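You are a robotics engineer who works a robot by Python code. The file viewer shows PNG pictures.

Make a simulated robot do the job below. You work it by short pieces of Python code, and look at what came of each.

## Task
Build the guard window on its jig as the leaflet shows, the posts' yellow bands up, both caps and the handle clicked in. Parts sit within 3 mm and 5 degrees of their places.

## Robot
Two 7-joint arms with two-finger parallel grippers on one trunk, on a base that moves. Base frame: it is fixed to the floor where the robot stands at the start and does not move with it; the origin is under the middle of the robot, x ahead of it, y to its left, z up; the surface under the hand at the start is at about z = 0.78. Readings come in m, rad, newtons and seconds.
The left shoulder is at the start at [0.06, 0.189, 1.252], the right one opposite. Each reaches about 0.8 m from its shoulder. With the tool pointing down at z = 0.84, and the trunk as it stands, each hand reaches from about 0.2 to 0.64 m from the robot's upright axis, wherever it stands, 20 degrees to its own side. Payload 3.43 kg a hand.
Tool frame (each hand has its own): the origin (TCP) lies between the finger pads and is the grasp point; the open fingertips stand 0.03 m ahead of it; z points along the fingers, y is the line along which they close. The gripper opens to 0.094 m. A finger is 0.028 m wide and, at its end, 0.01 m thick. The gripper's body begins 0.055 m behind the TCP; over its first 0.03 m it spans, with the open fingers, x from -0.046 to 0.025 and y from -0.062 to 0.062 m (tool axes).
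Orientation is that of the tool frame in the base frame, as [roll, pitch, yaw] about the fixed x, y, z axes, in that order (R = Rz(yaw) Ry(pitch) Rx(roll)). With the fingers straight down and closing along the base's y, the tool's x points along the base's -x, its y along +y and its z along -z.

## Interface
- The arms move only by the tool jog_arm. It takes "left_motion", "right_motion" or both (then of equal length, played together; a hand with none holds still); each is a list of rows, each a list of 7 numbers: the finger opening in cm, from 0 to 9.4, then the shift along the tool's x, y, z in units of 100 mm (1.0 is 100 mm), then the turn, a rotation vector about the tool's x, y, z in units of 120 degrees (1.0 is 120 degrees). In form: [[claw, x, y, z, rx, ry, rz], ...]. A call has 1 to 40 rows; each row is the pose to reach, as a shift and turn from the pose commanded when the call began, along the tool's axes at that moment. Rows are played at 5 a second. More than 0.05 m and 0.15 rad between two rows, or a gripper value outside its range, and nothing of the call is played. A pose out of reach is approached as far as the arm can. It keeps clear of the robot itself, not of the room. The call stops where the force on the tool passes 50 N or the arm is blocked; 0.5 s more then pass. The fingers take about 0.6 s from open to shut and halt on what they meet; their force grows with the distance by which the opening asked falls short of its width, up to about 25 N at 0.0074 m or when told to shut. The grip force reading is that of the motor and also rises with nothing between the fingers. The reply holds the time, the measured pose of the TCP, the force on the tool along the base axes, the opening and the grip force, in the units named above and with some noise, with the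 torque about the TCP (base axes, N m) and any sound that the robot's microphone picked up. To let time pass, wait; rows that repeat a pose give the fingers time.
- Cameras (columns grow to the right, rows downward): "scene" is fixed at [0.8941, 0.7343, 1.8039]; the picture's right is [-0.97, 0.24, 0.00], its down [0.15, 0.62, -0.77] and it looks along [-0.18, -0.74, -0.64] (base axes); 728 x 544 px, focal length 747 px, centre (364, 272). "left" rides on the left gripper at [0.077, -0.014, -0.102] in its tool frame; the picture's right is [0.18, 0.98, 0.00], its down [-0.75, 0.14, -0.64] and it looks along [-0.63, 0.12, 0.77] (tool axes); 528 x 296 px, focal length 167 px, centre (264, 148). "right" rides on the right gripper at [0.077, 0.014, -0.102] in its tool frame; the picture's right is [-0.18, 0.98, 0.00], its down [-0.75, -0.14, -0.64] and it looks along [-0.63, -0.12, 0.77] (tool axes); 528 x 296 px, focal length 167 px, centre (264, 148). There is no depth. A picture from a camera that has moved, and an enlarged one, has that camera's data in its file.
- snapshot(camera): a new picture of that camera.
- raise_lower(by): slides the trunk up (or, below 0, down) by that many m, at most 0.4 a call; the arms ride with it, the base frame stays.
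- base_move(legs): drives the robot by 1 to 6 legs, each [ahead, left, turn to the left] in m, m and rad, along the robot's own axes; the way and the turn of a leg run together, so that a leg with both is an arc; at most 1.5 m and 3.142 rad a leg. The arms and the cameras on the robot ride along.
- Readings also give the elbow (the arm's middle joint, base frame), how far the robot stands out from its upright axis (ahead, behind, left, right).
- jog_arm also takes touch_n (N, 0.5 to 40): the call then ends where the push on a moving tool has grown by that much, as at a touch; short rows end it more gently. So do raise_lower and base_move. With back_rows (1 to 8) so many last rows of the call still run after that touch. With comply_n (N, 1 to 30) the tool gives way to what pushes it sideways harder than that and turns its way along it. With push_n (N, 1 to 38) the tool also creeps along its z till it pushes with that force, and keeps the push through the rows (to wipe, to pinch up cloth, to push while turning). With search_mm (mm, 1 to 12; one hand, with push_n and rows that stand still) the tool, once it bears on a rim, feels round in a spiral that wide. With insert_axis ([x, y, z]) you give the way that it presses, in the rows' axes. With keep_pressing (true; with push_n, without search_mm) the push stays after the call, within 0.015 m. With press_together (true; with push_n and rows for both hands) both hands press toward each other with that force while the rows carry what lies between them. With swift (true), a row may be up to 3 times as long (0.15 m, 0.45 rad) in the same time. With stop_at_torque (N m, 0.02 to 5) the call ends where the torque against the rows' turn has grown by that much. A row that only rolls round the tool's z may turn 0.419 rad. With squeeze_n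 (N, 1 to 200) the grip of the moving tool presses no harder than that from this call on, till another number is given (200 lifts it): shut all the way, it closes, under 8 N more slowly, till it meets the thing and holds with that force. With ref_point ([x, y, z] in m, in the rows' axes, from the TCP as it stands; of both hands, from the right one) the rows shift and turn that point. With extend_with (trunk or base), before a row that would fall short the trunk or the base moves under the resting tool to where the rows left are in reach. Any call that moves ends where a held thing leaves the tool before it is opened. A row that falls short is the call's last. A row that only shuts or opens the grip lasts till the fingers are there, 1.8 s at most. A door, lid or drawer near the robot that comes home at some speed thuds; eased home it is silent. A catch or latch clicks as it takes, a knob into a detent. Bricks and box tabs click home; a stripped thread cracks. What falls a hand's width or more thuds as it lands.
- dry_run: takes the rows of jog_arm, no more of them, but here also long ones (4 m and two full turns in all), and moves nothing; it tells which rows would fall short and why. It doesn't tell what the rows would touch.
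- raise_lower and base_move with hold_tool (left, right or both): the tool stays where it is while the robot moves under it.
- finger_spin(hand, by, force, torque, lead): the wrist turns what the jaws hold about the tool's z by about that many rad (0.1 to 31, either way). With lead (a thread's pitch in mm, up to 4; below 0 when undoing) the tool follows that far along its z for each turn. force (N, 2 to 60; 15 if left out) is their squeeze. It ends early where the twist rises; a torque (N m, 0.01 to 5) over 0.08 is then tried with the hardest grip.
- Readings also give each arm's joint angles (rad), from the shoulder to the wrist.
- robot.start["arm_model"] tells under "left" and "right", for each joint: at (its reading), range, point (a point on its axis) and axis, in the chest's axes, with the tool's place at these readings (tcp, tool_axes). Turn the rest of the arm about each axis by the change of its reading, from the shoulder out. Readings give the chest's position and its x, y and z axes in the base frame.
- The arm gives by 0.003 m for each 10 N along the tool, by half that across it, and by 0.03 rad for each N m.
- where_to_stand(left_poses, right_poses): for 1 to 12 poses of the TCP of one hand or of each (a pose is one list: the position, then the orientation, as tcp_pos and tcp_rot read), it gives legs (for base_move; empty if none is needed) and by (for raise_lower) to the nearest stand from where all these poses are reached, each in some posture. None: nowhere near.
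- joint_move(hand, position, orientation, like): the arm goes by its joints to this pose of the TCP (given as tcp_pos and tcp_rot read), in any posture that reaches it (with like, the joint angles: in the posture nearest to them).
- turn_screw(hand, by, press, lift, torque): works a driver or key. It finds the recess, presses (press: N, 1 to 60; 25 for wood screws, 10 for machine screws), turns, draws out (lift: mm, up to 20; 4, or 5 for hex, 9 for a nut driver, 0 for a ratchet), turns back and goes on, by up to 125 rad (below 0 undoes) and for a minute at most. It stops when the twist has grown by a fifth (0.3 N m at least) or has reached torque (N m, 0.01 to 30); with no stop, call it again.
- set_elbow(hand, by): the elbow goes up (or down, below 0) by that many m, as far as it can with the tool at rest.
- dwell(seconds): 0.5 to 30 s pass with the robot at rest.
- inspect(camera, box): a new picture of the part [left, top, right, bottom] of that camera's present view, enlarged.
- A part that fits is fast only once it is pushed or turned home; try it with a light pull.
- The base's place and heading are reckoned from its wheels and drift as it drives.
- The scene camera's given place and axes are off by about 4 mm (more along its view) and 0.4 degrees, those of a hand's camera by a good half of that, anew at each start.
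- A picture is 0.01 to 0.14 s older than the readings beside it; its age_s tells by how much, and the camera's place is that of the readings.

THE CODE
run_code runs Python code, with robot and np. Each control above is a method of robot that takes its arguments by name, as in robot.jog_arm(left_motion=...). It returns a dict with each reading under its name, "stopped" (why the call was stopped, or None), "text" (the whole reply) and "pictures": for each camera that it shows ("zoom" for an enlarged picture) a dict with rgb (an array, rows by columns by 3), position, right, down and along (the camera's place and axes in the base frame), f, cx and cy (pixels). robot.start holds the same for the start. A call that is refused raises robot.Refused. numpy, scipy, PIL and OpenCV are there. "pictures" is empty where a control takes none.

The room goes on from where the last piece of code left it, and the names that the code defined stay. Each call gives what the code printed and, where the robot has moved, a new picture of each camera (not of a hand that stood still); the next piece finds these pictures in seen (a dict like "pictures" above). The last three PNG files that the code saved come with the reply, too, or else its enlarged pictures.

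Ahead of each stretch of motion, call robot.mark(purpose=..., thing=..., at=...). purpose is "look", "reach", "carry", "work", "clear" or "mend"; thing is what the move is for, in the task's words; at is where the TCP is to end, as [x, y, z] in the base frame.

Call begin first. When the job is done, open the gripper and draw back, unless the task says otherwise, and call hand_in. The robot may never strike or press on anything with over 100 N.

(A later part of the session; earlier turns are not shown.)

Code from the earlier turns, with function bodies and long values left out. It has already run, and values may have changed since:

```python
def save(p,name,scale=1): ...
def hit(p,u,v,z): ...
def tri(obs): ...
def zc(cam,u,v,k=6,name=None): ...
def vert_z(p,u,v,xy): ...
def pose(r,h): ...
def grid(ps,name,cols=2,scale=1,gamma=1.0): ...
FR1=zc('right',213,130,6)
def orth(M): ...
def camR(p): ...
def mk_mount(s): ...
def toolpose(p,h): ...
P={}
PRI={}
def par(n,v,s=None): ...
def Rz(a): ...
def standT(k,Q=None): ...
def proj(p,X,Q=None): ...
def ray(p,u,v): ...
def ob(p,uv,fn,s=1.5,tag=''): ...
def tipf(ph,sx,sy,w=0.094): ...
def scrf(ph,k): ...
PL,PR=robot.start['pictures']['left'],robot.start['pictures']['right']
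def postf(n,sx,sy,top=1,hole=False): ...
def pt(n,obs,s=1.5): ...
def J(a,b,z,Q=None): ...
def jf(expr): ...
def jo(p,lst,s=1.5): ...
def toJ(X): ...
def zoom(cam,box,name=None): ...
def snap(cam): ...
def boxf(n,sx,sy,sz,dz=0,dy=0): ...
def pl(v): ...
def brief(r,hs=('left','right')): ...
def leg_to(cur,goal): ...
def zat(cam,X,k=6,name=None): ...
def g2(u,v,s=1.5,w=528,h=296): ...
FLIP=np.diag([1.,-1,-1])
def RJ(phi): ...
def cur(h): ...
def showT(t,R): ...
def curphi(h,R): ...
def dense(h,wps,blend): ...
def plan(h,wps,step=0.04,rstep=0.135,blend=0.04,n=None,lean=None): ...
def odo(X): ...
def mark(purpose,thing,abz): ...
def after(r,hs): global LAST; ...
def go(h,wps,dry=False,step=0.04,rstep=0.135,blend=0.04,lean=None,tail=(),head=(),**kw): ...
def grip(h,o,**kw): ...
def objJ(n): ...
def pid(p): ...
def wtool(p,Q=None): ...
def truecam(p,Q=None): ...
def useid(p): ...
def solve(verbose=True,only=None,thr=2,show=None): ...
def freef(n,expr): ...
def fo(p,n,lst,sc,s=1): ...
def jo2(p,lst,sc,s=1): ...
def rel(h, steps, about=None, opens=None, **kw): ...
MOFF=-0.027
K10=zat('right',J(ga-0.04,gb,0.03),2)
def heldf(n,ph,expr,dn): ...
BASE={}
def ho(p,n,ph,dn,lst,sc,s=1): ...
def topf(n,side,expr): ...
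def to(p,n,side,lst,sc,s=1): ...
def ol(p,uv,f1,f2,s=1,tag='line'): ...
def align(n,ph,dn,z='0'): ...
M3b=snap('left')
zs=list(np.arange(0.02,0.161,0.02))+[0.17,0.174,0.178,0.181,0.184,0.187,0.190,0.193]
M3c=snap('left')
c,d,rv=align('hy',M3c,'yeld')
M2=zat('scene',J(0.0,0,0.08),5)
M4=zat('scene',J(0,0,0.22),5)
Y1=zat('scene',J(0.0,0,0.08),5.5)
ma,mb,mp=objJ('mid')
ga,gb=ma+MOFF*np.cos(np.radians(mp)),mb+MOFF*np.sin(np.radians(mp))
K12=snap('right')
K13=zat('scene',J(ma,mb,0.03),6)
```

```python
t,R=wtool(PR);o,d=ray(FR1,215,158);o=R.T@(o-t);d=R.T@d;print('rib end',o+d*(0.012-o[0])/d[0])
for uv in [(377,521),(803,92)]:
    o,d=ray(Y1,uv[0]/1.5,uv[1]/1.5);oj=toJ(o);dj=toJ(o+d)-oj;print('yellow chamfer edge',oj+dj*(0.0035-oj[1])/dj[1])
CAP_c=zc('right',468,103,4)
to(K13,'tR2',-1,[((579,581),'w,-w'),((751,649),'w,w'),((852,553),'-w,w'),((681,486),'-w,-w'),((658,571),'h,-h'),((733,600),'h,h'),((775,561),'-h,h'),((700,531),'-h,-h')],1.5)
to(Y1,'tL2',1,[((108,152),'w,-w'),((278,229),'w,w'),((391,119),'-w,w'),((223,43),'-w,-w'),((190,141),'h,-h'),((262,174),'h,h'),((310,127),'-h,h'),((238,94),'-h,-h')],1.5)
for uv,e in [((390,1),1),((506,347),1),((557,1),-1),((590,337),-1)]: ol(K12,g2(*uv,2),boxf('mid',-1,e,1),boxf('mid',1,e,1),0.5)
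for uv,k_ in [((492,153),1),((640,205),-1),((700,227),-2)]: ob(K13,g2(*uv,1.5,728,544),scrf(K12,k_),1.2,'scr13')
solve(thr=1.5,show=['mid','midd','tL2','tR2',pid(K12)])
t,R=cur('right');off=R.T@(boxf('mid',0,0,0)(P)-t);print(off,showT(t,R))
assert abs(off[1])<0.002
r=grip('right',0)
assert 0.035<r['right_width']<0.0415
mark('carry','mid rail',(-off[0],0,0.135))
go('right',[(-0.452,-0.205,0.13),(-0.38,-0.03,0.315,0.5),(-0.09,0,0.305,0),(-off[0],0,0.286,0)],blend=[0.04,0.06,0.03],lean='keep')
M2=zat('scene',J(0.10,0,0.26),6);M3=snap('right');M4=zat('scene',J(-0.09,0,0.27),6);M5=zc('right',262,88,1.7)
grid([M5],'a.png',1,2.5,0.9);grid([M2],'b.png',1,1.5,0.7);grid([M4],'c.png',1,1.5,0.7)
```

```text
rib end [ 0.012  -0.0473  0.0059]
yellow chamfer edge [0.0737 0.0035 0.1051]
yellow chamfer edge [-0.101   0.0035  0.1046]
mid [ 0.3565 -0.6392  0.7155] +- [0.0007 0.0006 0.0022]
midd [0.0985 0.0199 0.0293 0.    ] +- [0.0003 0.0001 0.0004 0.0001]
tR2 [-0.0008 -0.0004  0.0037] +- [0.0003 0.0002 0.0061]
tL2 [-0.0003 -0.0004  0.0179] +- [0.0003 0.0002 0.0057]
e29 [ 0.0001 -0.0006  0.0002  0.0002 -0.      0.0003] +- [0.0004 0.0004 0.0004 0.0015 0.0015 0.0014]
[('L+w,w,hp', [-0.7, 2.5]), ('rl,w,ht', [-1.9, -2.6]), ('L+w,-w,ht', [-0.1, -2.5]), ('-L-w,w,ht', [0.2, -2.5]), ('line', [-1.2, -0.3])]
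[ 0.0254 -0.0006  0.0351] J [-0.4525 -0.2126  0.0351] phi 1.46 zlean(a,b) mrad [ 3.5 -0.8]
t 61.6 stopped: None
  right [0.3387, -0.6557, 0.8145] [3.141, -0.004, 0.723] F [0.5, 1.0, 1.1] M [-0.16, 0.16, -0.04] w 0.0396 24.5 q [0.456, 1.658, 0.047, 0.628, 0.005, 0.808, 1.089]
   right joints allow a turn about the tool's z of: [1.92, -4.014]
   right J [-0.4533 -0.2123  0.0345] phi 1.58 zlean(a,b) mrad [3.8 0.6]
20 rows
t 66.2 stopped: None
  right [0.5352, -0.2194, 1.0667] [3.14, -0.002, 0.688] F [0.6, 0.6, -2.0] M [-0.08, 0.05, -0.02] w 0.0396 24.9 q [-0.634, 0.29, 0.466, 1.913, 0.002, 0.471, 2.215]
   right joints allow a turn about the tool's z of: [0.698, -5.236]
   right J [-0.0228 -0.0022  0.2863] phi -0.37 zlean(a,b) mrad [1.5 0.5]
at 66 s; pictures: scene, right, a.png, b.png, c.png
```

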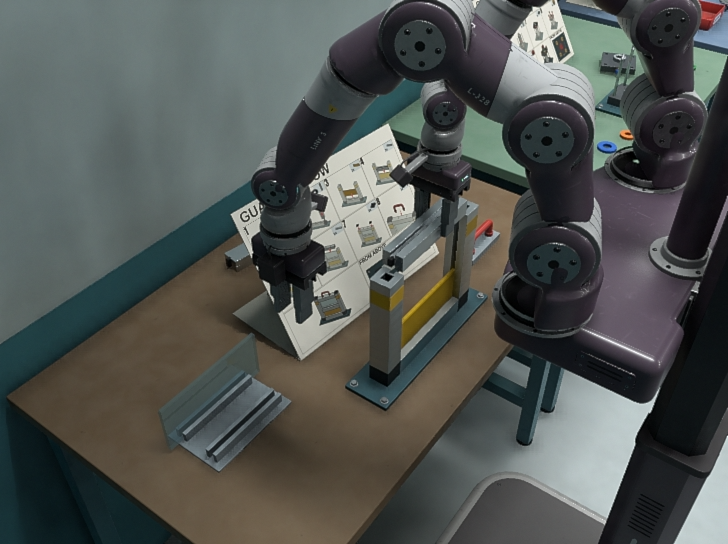

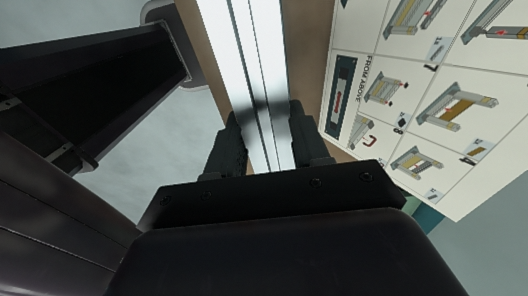

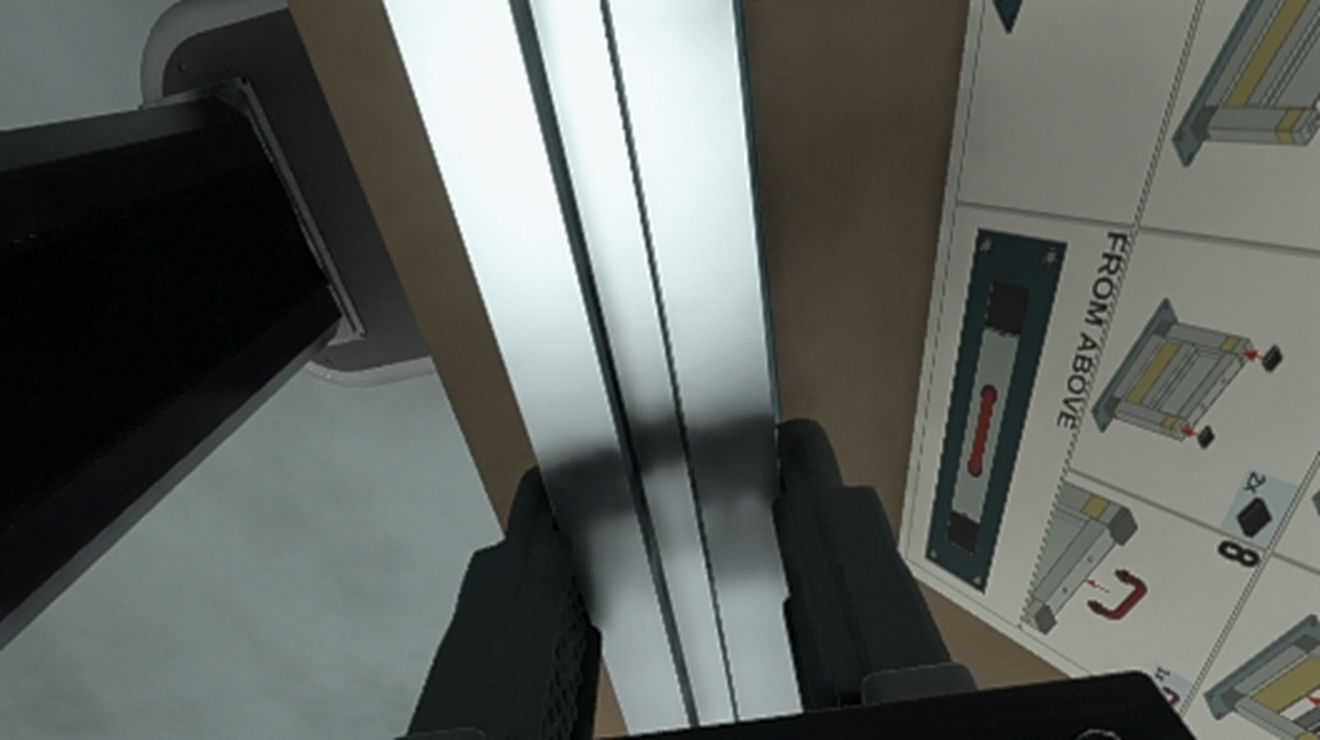

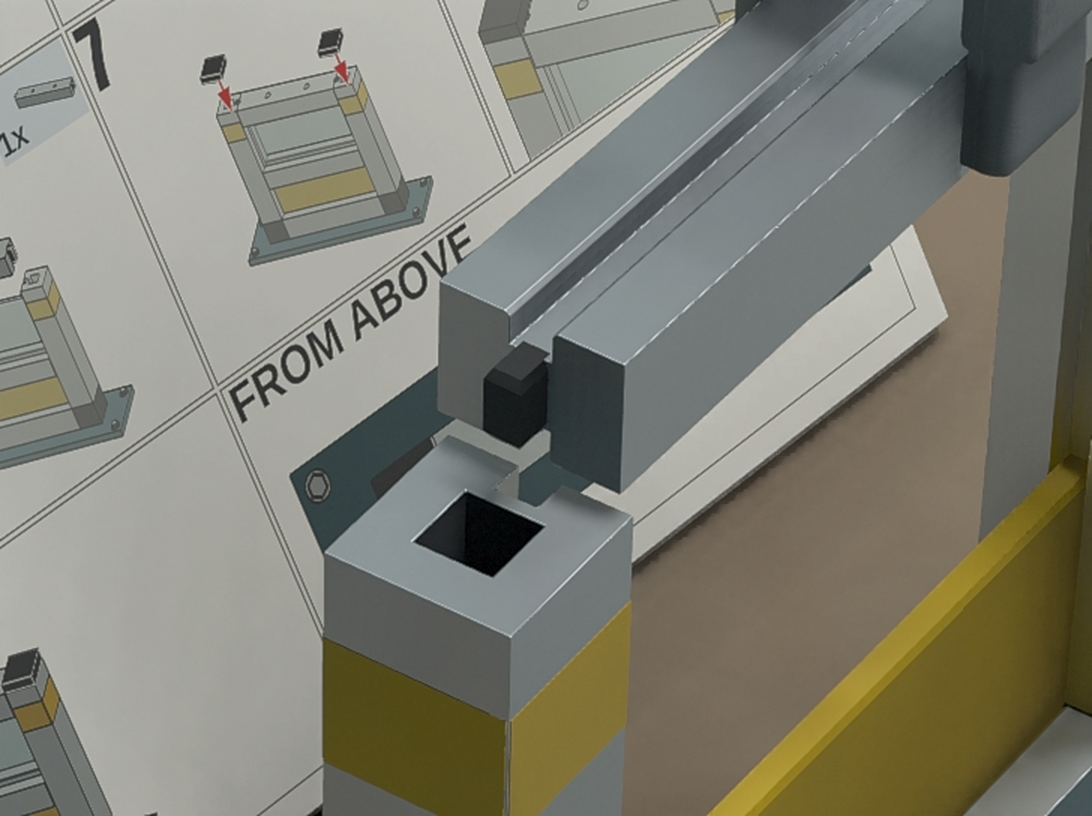

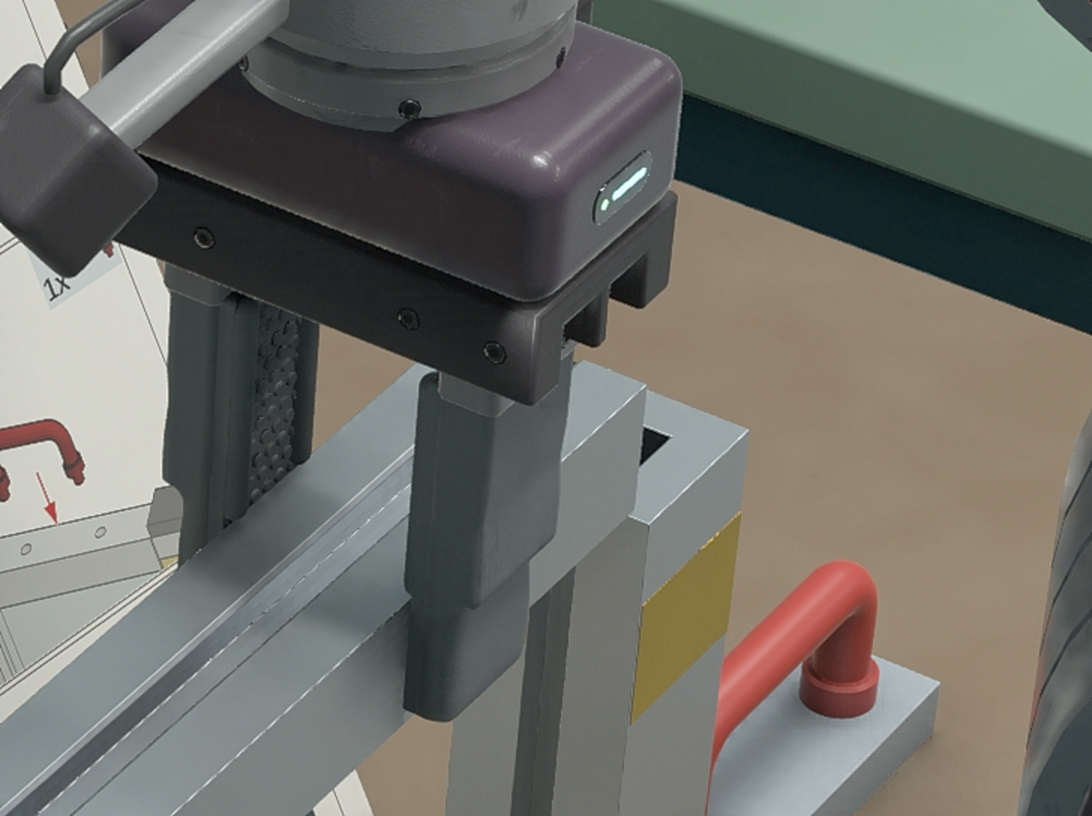

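```python
BASE['hm']=FLIP.T
par('hm',[0.026,0,-0.0347,0,0.0038,0],[.0015,.0004,.001,.003,.01,.002]);useid(M3)
ho(M2,'hm',M3,'midd',[((440,281),'l,-w,H'),((624,366),'l,w,H'),((620,494),'l,w,0'),((438,409),'l,-w,0')],1.5)
ho(M4,'hm',M3,'midd',[((647,386),'-l,w,H'),((635,503),'-l,w,0')],1.5)
for uv,e in [((384,2),'w,H'),((626,735),'w,H'),((733,2),'-w,H'),((803,711),'-w,H')]:
    ol(M5,g2(*uv,2.5),heldf('hm',M3,'l,'+e,'midd'),heldf('hm',M3,'-l,'+e,'midd'),0.6)
for uv,k_ in [((204,238),1),((408,319),-1),((495,353),-2)]: ob(M4,g2(*uv,1.5,728,544),scrf(M3,k_),1.2,'scrM4')
solve(thr=1.5,show=['hm','midd',pid(M3)])
TL,TR='tL2','tR2'
def align(n,ph,dn,z='0'):
    A=toJ(heldf(n,ph,'l,0,'+z,dn)(P));B=toJ(heldf(n,ph,'-l,0,'+z,dn)(P));T=toJ(heldf(n,ph,'0,0,1+'+z,dn)(P))
    gl=toJ(topf(TL,1,'-.016,0')(P));gr=toJ(topf(TR,-1,'.016,0')(P));c=(A+B)/2;gc=(gl+gr)/2;v=(A-B)/np.linalg.norm(A-B);up=T-c
    rv=np.array([up[1],v[2],(gl[1]-gr[1])/0.208-v[1]]);print('ends',A,B,'grooves',gl,gr,'shift',(gc-c),'turn',rv);return c,gc-c,rv
c,d,rv=align('hm',M3,'midd')
assert np.abs(d[:2]).max()<0.006
r=rel('right',[(d[0]*0.8,d[1]*0.8,-0.002,*(rv*0.8)),(d[0]*0.85,d[1]*0.85,-0.004,*(rv*0.85))],about=c)
M2=zat('scene',J(0.10,0,0.26),6);M3b=snap('right');M4=zat('scene',J(-0.09,0,0.27),6)
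grid([M2],'b.png',1,1.5,0.7);grid([M4],'c.png',1,1.5,0.7)
align('hm',M3b,'midd')
print(proj(M2,heldf('hm',M3b,'l,w,H','midd')(P))*1.5,proj(M4,heldf('hm',M3b,'-l,w,H','midd')(P))*1.5)
```

```text
midd [0.0984 0.0199 0.0292 0.    ] +- [0.0002 0.0001 0.0002 0.0001]
hm [ 0.0254 -0.     -0.035   0.0001  0.01   -0.001 ] +- [0.0004 0.0001 0.0005 0.0027 0.0028 0.0013]
e31 [ 0.      0.0004 -0.0006 -0.      0.0001  0.0001] +- [0.0003 0.0005 0.0004 0.0014 0.0014 0.0013]
[('L+w,w,hp', [-0.7, 2.5]), ('rl,w,ht', [-1.9, -2.6]), ('L+w,-w,ht', [-0.1, -2.5]), ('-L-w,w,ht', [0.2, -2.5]), ('line', [-1.2, -0.3]), ('hm-l,w,H', [0.1, -2.1]), ('hm-l,w,0', [-0.2, 1.7])]
ends [ 0.1013 -0.0027  0.2498] [-0.0955 -0.0013  0.2515] grooves [ 0.1036 -0.0007  0.2438] [-0.1048 -0.0004  0.2438] shift [-0.0035  0.0015 -0.0068] turn [-0.0007 -0.0086  0.0058]
t 67.6 stopped: None
  right [0.5305, -0.2211, 1.0619] [-3.141, -0.008, 0.696] F [0.0, 0.1, -2.0] M [-0.07, 0.07, -0.03] w 0.0396 24.8 q [-0.621, 0.286, 0.478, 1.929, 0.016, 0.445, 2.182]
   right joints allow a turn about the tool's z of: [0.698, -5.061]
   right J [-0.0271 -0.0006  0.2828] phi 0.18 zlean(a,b) mrad [7.2 1.8]
ends [ 0.0969 -0.0002  0.2477] [-0.0999 -0.0006  0.2482] grooves [ 0.1036 -0.0007  0.2438] [-0.1048 -0.0004  0.2438] shift [ 0.0009 -0.0001 -0.0041] turn [-0.0019 -0.0029 -0.0037]
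[650.9845 367.2705] [661.043  386.1752]
at 68 s; pictures: scene, right, b.png, c.png
```

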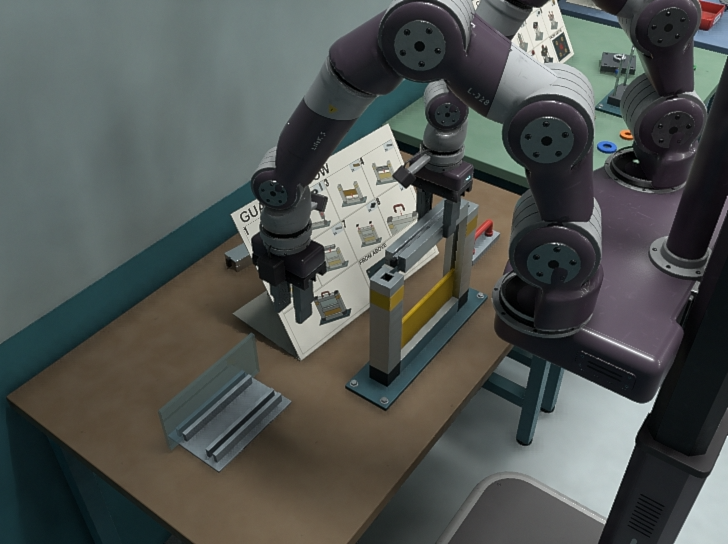

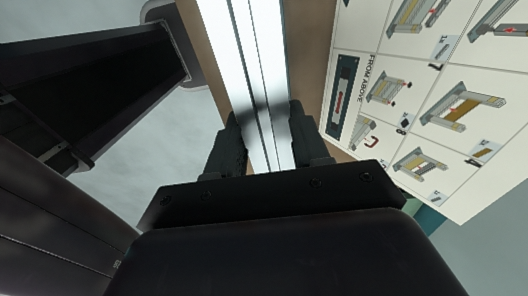

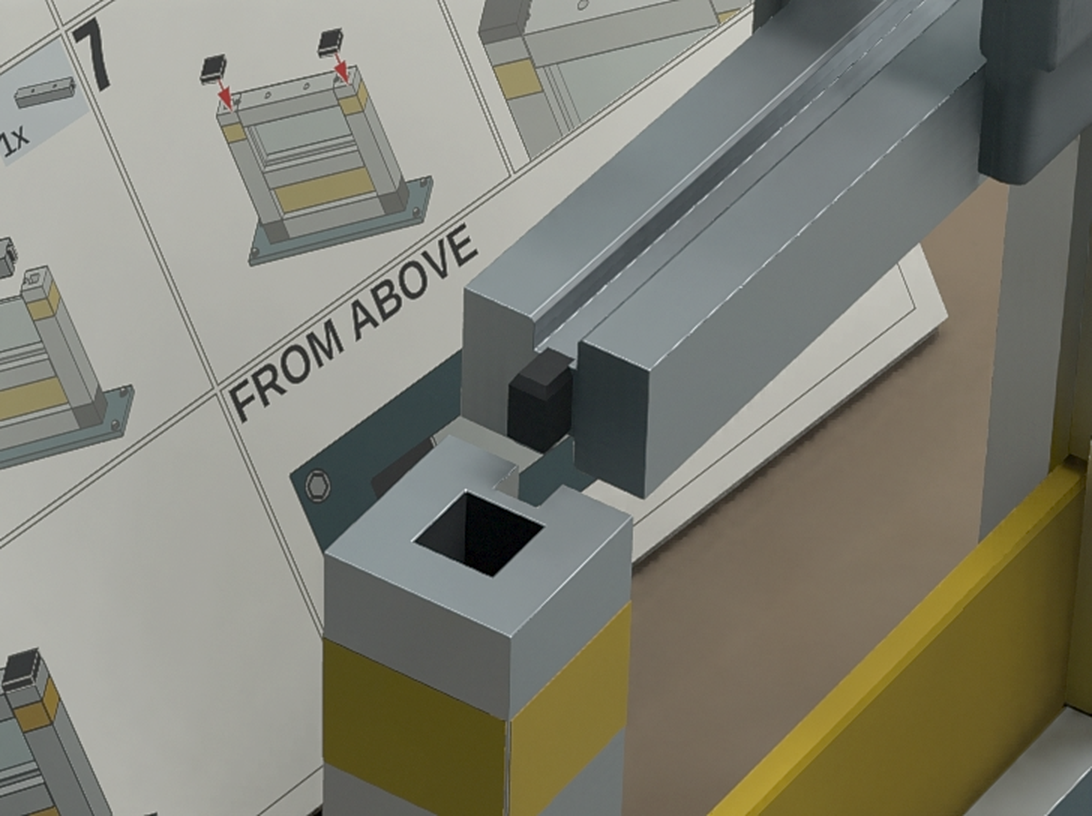

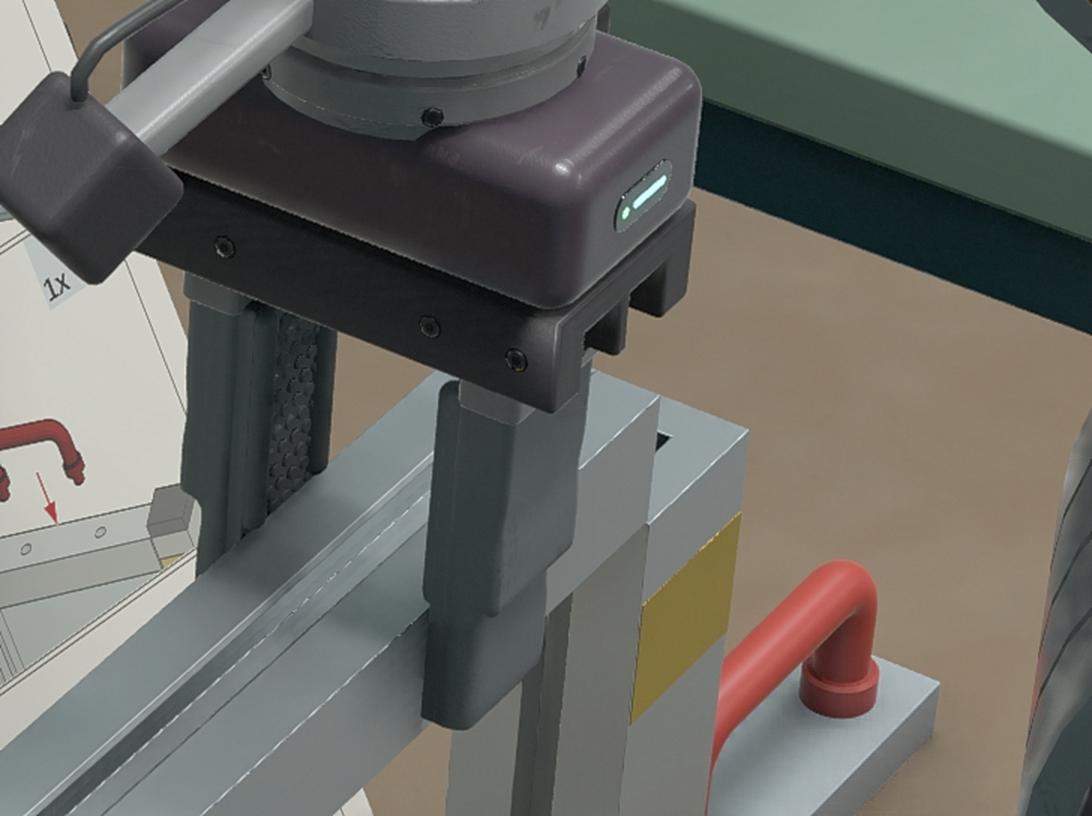

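```python
useid(M3b)
ho(M2,'hm',M3b,'midd',[((464,286),'l,-w,H'),((648,371),'l,w,H'),((643,499),'l,w,0'),((461,414),'l,-w,0')],1.5)
ho(M4,'hm',M3b,'midd',[((661,396),'-l,w,H')],1.5)
for uv,k_ in [((224,247),1),((429,327),-1),((516,360),-2)]: ob(M4,g2(*uv,1.5,728,544),scrf(M3b,k_),1.2,'scrM4')
solve(False);c,d,rv=align('hm',M3b,'midd')
rv=rv*0.6
r=rel('right',[(d[0]*0.8,d[1]*0.8,-z,*rv) for z in (0.001,0.003,0.005,0.008,0.011,0.014,0.018,0.023,0.028,0.033)],about=c,touch_n=5)
M3c=snap('right');c,d,rv=align('hm',M3c,'midd')
M2=zat('scene',J(0.10,0,0.25),6);M4=zat('scene',J(-0.10,0,0.25),6);grid([M2,M4],'b.png',2,1,0.7)
```

```text
ends [ 0.0975 -0.0003  0.2472] [-0.0994 -0.0003  0.2468] grooves [ 0.1036 -0.0007  0.2439] [-0.1048 -0.0004  0.2439] shift [ 0.0003 -0.0003 -0.0031] turn [-0.0011  0.0017 -0.0018]
t 70.0 stopped: None
  right [0.5328, -0.2207, 1.0284] [-3.14, -0.006, 0.697] F [-0.3, -0.2, -1.7] M [-0.03, 0.06, -0.02] w 0.0396 24.8 q [-0.623, 0.365, 0.522, 1.892, 0.019, 0.356, 2.18]
   right joints allow a turn about the tool's z of: [0.698, -5.061]
   right J [-0.0276 -0.0001  0.2471] phi 0.09 zlean(a,b) mrad [5.4 2.2]
ends [ 0.0966 -0.      0.212 ] [-0.1003  0.      0.2122] grooves [ 0.1036 -0.0007  0.2439] [-0.1048 -0.0004  0.2439] shift [ 0.0012 -0.0005  0.0318] turn [-0.0019 -0.001  -0.0013]
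at 70 s; pictures: scene, right, b.png
```

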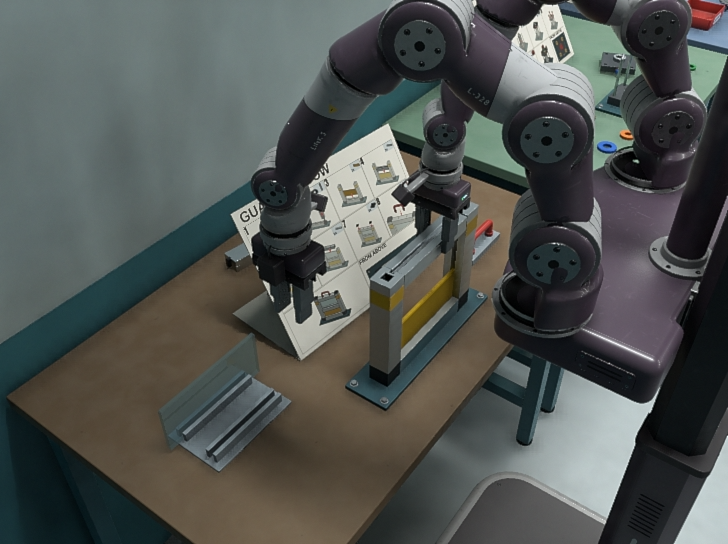

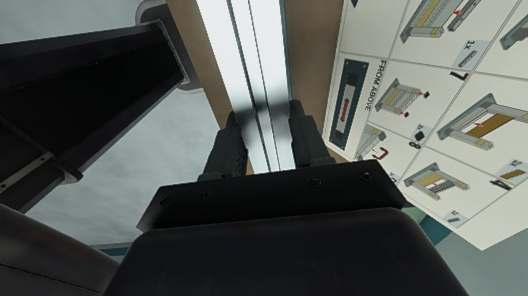

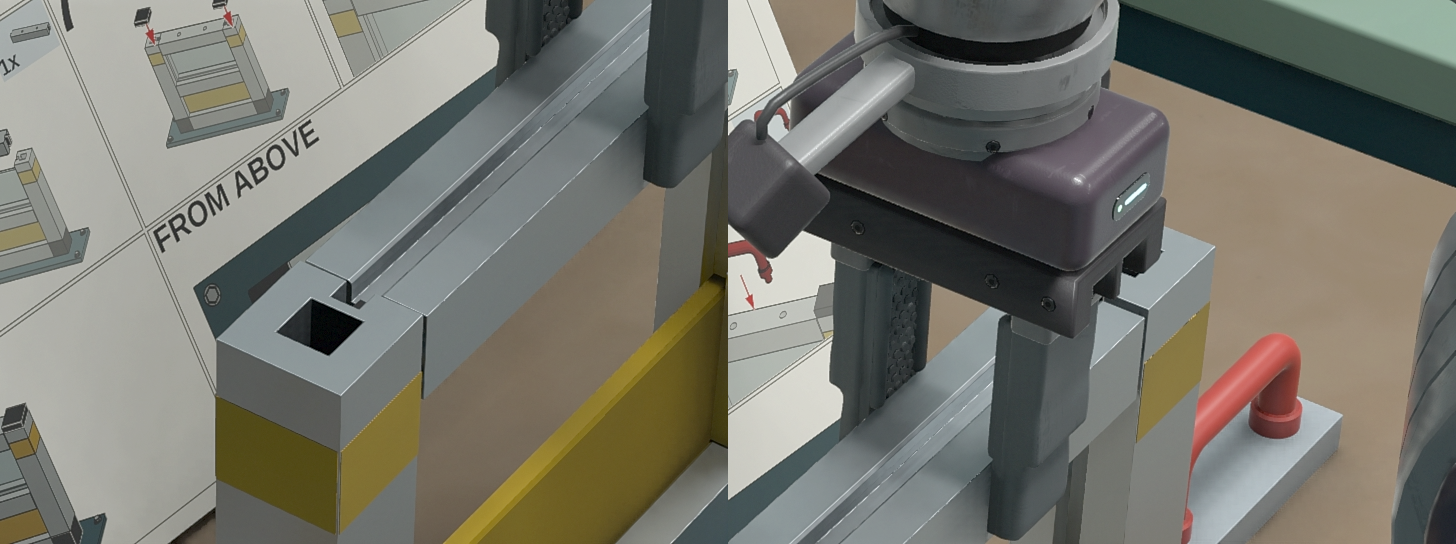

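```python
zs=[0.02,0.04,0.06,0.08,0.095,0.1,0.104,0.107,0.110,0.113,0.116,0.119,0.122]
r=rel('right',[(0.0006*min(1,z/0.06),0,-z) for z in zs],touch_n=10)
M3c=snap('right');c,d,rv=align('hm',M3c,'midd')
M2=zat('scene',J(0.0,0,0.12),5.5);grid([M2],'b.png',1,1.5,0.7)
```

```text
t 75.8 stopped: stopped in row 13 (right hand): the force on the tool changed by as much as was asked; the commanded pose now lies on the row's line, as far along as the tool got
  right [0.5314, -0.2203, 0.9168] [-3.141, -0.003, 0.697] F [0.0, -0.4, 0.2] M [-0.13, 0.15, 0.0] w 0.0396 24.9 q [-0.627, 0.672, 0.628, 1.714, 0.03, 0.124, 2.169]
   right joints allow a turn about the tool's z of: [0.873, -5.061] | stopped in row 13 (right hand): the force on the tool changed by as much as was asked; the commanded pose now lies on the row's line, as far along as the tool got
   right J [-0.0263  0.0005  0.136 ] phi 0.15 zlean(a,b) mrad [2. 2.]
ends [0.0977 0.0007 0.1005] [-0.0992  0.0005  0.1013] grooves [ 0.1036 -0.0007  0.2439] [-0.1048 -0.0004  0.2439] shift [ 0.0001 -0.0012  0.143 ] turn [-0.0017 -0.0044 -0.0024]
at 76 s; pictures: scene, right, b.png
```

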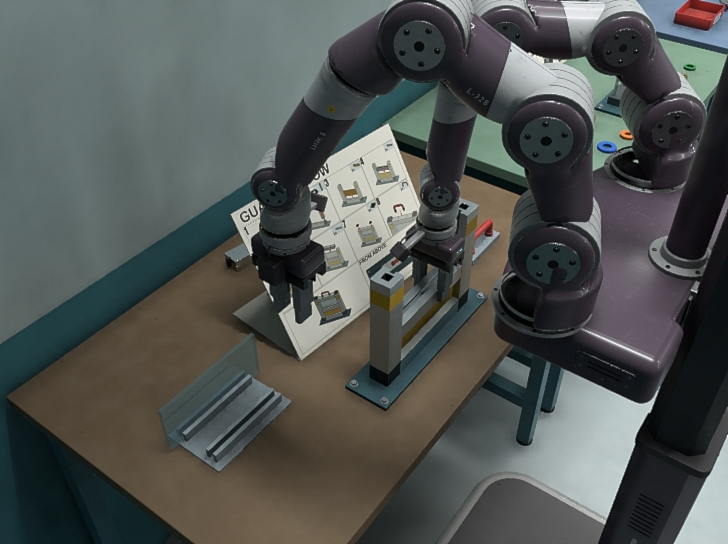

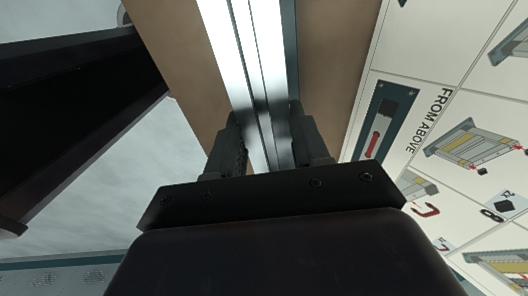

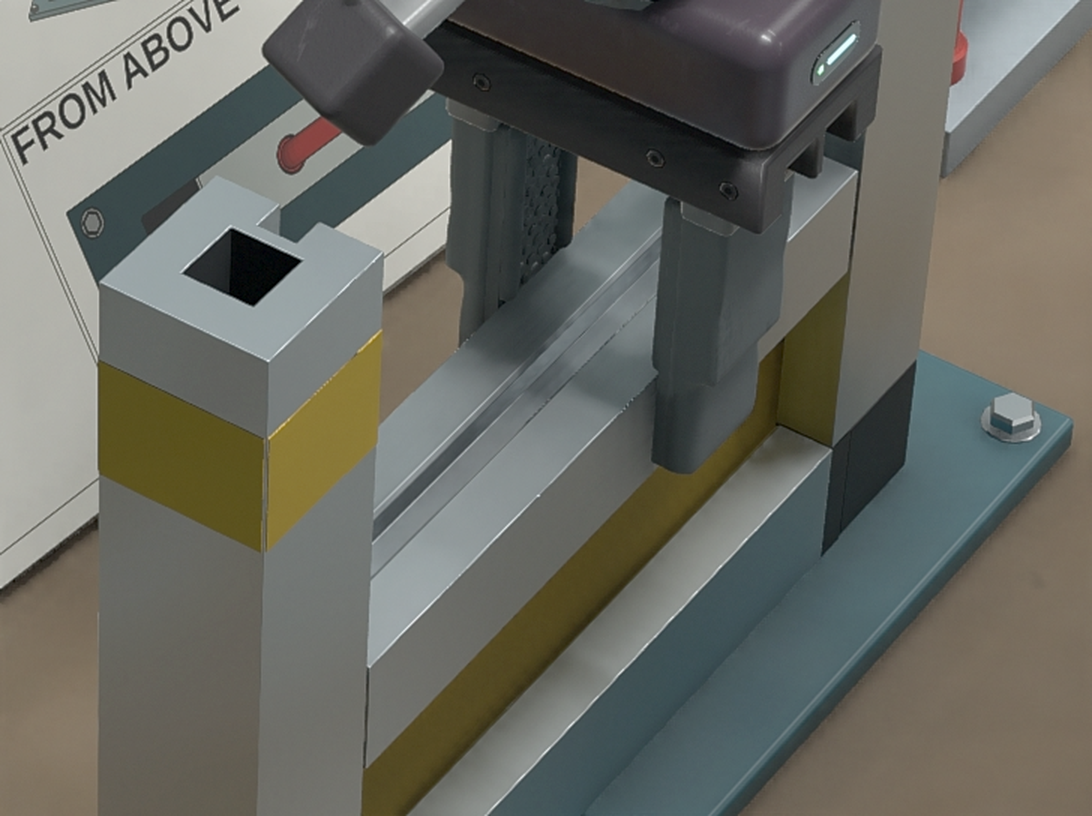

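```python
mark('clear','mid rail',(-0.33,0.0,0.31))
go('right',[(-0.0263,0.0005,0.315,0,6.2),(-0.33,0.0,0.31,0,6.2)],head=(6.0,6.0),blend=0.04)
Y2=zat('scene',J(0.0,0,0.2),5.5);grid([Y2],'b.png',1,1.5,0.7)
la,lb,lp=objJ('gla');gtop=P['glad'][2]+0.0056;print(la,lb,lp,gtop)
mark('reach','clear pane',(la,lb,gtop+0.007))
go('left',[(la,lb-0.001,0.155,180+lp,3.0)])
K14=zat('left',J(la,lb,0.1),1.7);grid([K14],'a.png',1,2.5,0.8)
K15=zat('scene',J(la+0.07,lb,0.07),6);grid([K15],'c.png',1,1.5,0.7)
```

```text
16 rows
t 79.7 stopped: None
  right [0.2974, -0.4132, 1.0887] [-3.141, -0.005, 0.689] F [-0.3, 0.3, 0.1] M [-0.04, -0.01, -0.02] w 0.0614 0.1 q [0.393, 0.112, 0.496, 2.082, 0.014, 0.454, 1.176]
   right joints allow a turn about the tool's z of: [1.745, -4.189]
   right J [-0.3307  0.0005  0.3078] phi -0.35 zlean(a,b) mrad [ 4.4 -2.5]
0.3486601606716429 -0.19681956106260728 -0.2220810166480243 0.10182246375993259
7 rows
t 82.0 stopped: None
  left [0.9449, -0.1323, 0.9345] [-3.139, -0.004, -2.449] F [-0.2, -0.3, -1.2] M [0.0, -0.04, 0.01] w 0.0295 0.1 q [0.389, 1.037, 0.391, 1.0, 0.01, 0.712, 1.168]
   left joints allow a turn about the tool's z of: [4.189, -1.745]
   left J [ 0.3482 -0.1976  0.1537] phi 179.87 zlean(a,b) mrad [-4.4 -4.5]
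at 82 s; pictures: scene, right, left, b.png, a.png, c.png
```

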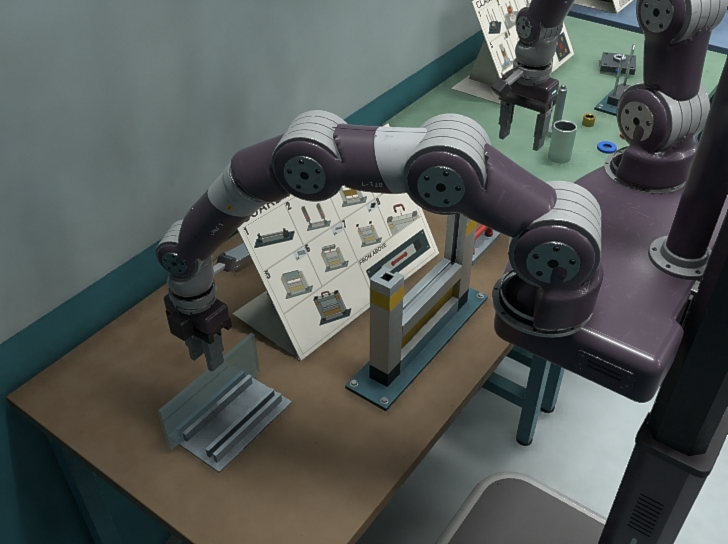

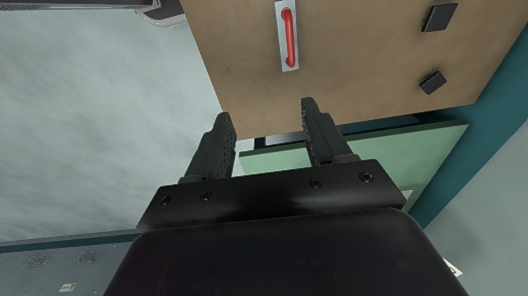

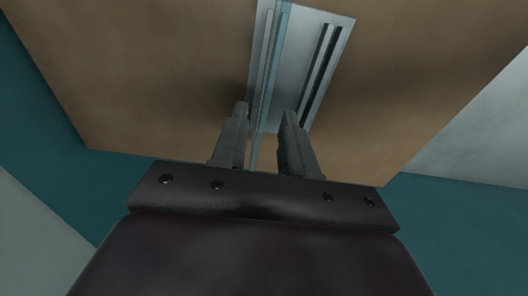

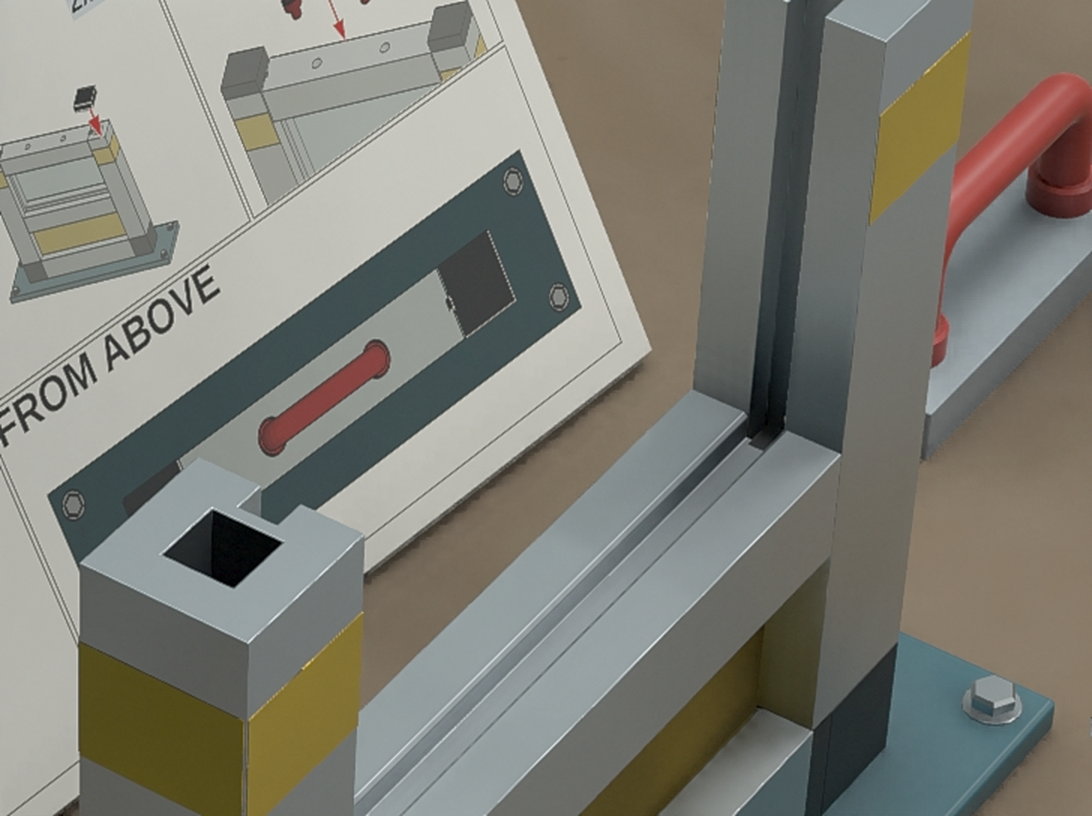

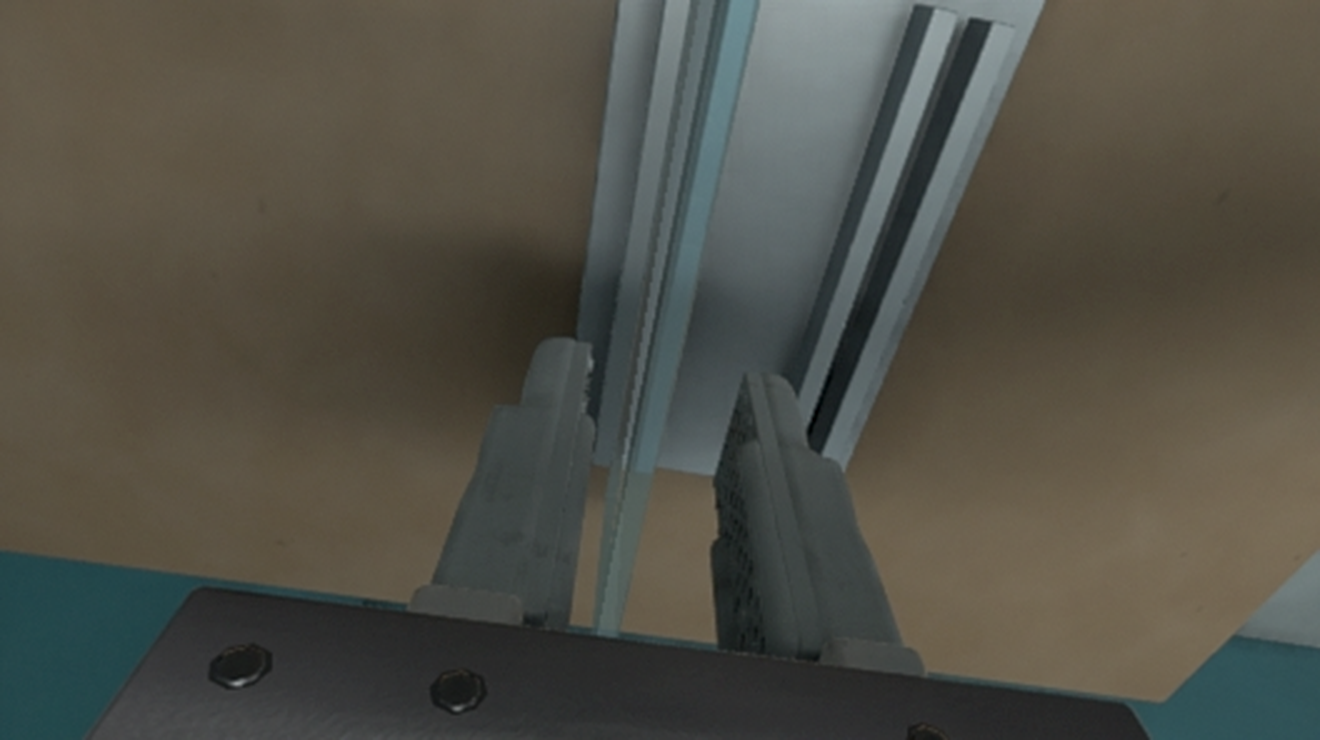

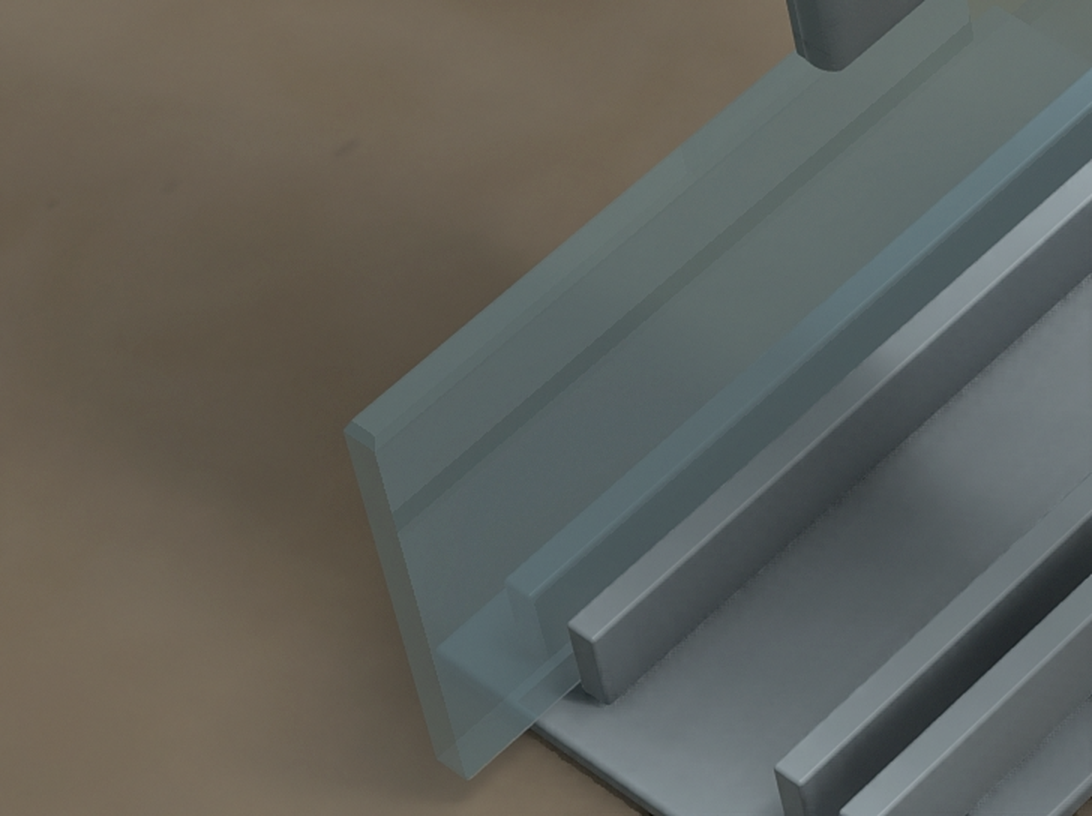

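```python
HD1=zc('right',287,37,3.6);CP1=zc('right',440,20,6);CP2=zc('right',433,82,6)
E=[toJ(hit(K14,*g2(*uv,2.5),P['zt'][0]+gtop-0.003)) for uv in [(759,2),(618,634)]];print(E)
PRI['glad'][0][3]=0.0056;PRI['glad'][1][3]=0.0004
for uv in [(759,2),(618,634)]: ol(K14,g2(*uv,2.5),boxf('gla',-1,1,1,-0.003),boxf('gla',1,1,1,-0.003),0.8)
solve(thr=1.5,show=['gla','glad',pid(K14)])
la,lb,lp=objJ('gla');gtop=P['glad'][2]+P['glad'][3];print(la,lb,lp,gtop)
assert abs(lb+0.197)<0.004
go('left',[(la,lb,gtop+0.0075,180+lp,2.6)],step=0.02)
t,R=cur('left');off=R.T@(boxf('gla',0,0,1)(P)-t);print(off)
assert abs(off[1])<0.002 and off[2]>0.0045
r=grip('left',0)
assert 0.004<r['left_width']<0.0095
t,R=cur('left');tj=toJ(t);goff=tj[0]-la;GL=(Rz(-P['jig'][2])@R)[:2,2]
mark('carry','clear pane',(goff,0,0.228))
go('left',[(tj[0],tj[1],0.2),(0.31,-0.05,0.378),(0.06,0,0.372,180),(goff,0,0.356,180)],blend=[0.04,0.06,0.03],lean='keep')
M2=zat('scene',J(0.10,0,0.285),6);M3=snap('left');M4=zat('scene',J(-0.10,0,0.285),6);M5=zc('left',266,55,2.7)
grid([M5],'a.png',1,2.5,0.9);grid([M2],'b.png',1,1.5,0.7);grid([M4],'c.png',1,1.5,0.7)
```

```text
[array([ 0.2764, -0.1925,  0.0988]), array([ 0.4428, -0.193 ,  0.0988])]
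gla [ 0.9444 -0.1318  0.6888] +- [0.0008 0.001  0.0025]
glad [0.1071 0.004  0.0959 0.0055] +- [0.0002 0.0003 0.0006 0.0004]
e37 [-0.0002  0.0003  0.      0.0001  0.0001 -0.0001] +- [0.0006 0.0005 0.0006 0.0015 0.0015 0.0014]
[('L+w,w,hp', [-0.7, 2.5]), ('rl,w,ht', [-1.9, -2.6]), ('rl,w,hp', [-2.3, 0.2]), ('L+w,-w,ht', [-0.1, -2.5]), ('-L-w,w,ht', [0.3, -2.5]), ('line', [-1.2, -0.3]), ('hm-l,w,0', [-0.2, 2.9])]
0.349372033050914 -0.1960793271623393 -0.19994117934219363 0.10141622147208716
4 rows
t 83.2 stopped: None
  left [0.9434, -0.1311, 0.8892] [3.14, -0.002, -2.449] F [0.2, 0.2, -0.1] M [0.0, -0.03, 0.0] w 0.0266 0.0 q [0.387, 1.168, 0.377, 0.915, 0.002, 0.681, 1.175]
   left joints allow a turn about the tool's z of: [4.189, -1.745]
   left J [ 0.3482 -0.1965  0.1103] phi 179.92 zlean(a,b) mrad [0.4 1.5]
[-0.0011  0.0004  0.0089]
t 83.8 stopped: None
  left [0.9454, -0.1321, 0.89] [3.134, 0.004, -2.449] F [0.4, 0.5, 0.8] M [-0.05, 0.06, -0.04] w 0.0075 25.3 q [0.386, 1.168, 0.375, 0.915, -0.01, 0.688, 1.187]
   left joints allow a turn about the tool's z of: [4.189, -1.745]
   left J [ 0.3488 -0.1969  0.1107] phi 179.83 zlean(a,b) mrad [5.3 6.4]
18 rows
t 88.5 stopped: None
  left [0.5476, -0.2016, 1.1358] [3.139, 0.006, -2.451] F [0.0, -0.2, -2.0] M [0.01, -0.01, 0.0] w 0.0076 25.0 q [-0.538, 0.016, 0.524, 1.936, -0.003, 0.672, 2.105]
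   left joints allow a turn about the tool's z of: [5.061, -0.873]
   left J [-0.      0.003   0.3552] phi 179.86 zlean(a,b) mrad [5.2 2.5]
at 89 s; pictures: scene, left, a.png, b.png, c.png
```

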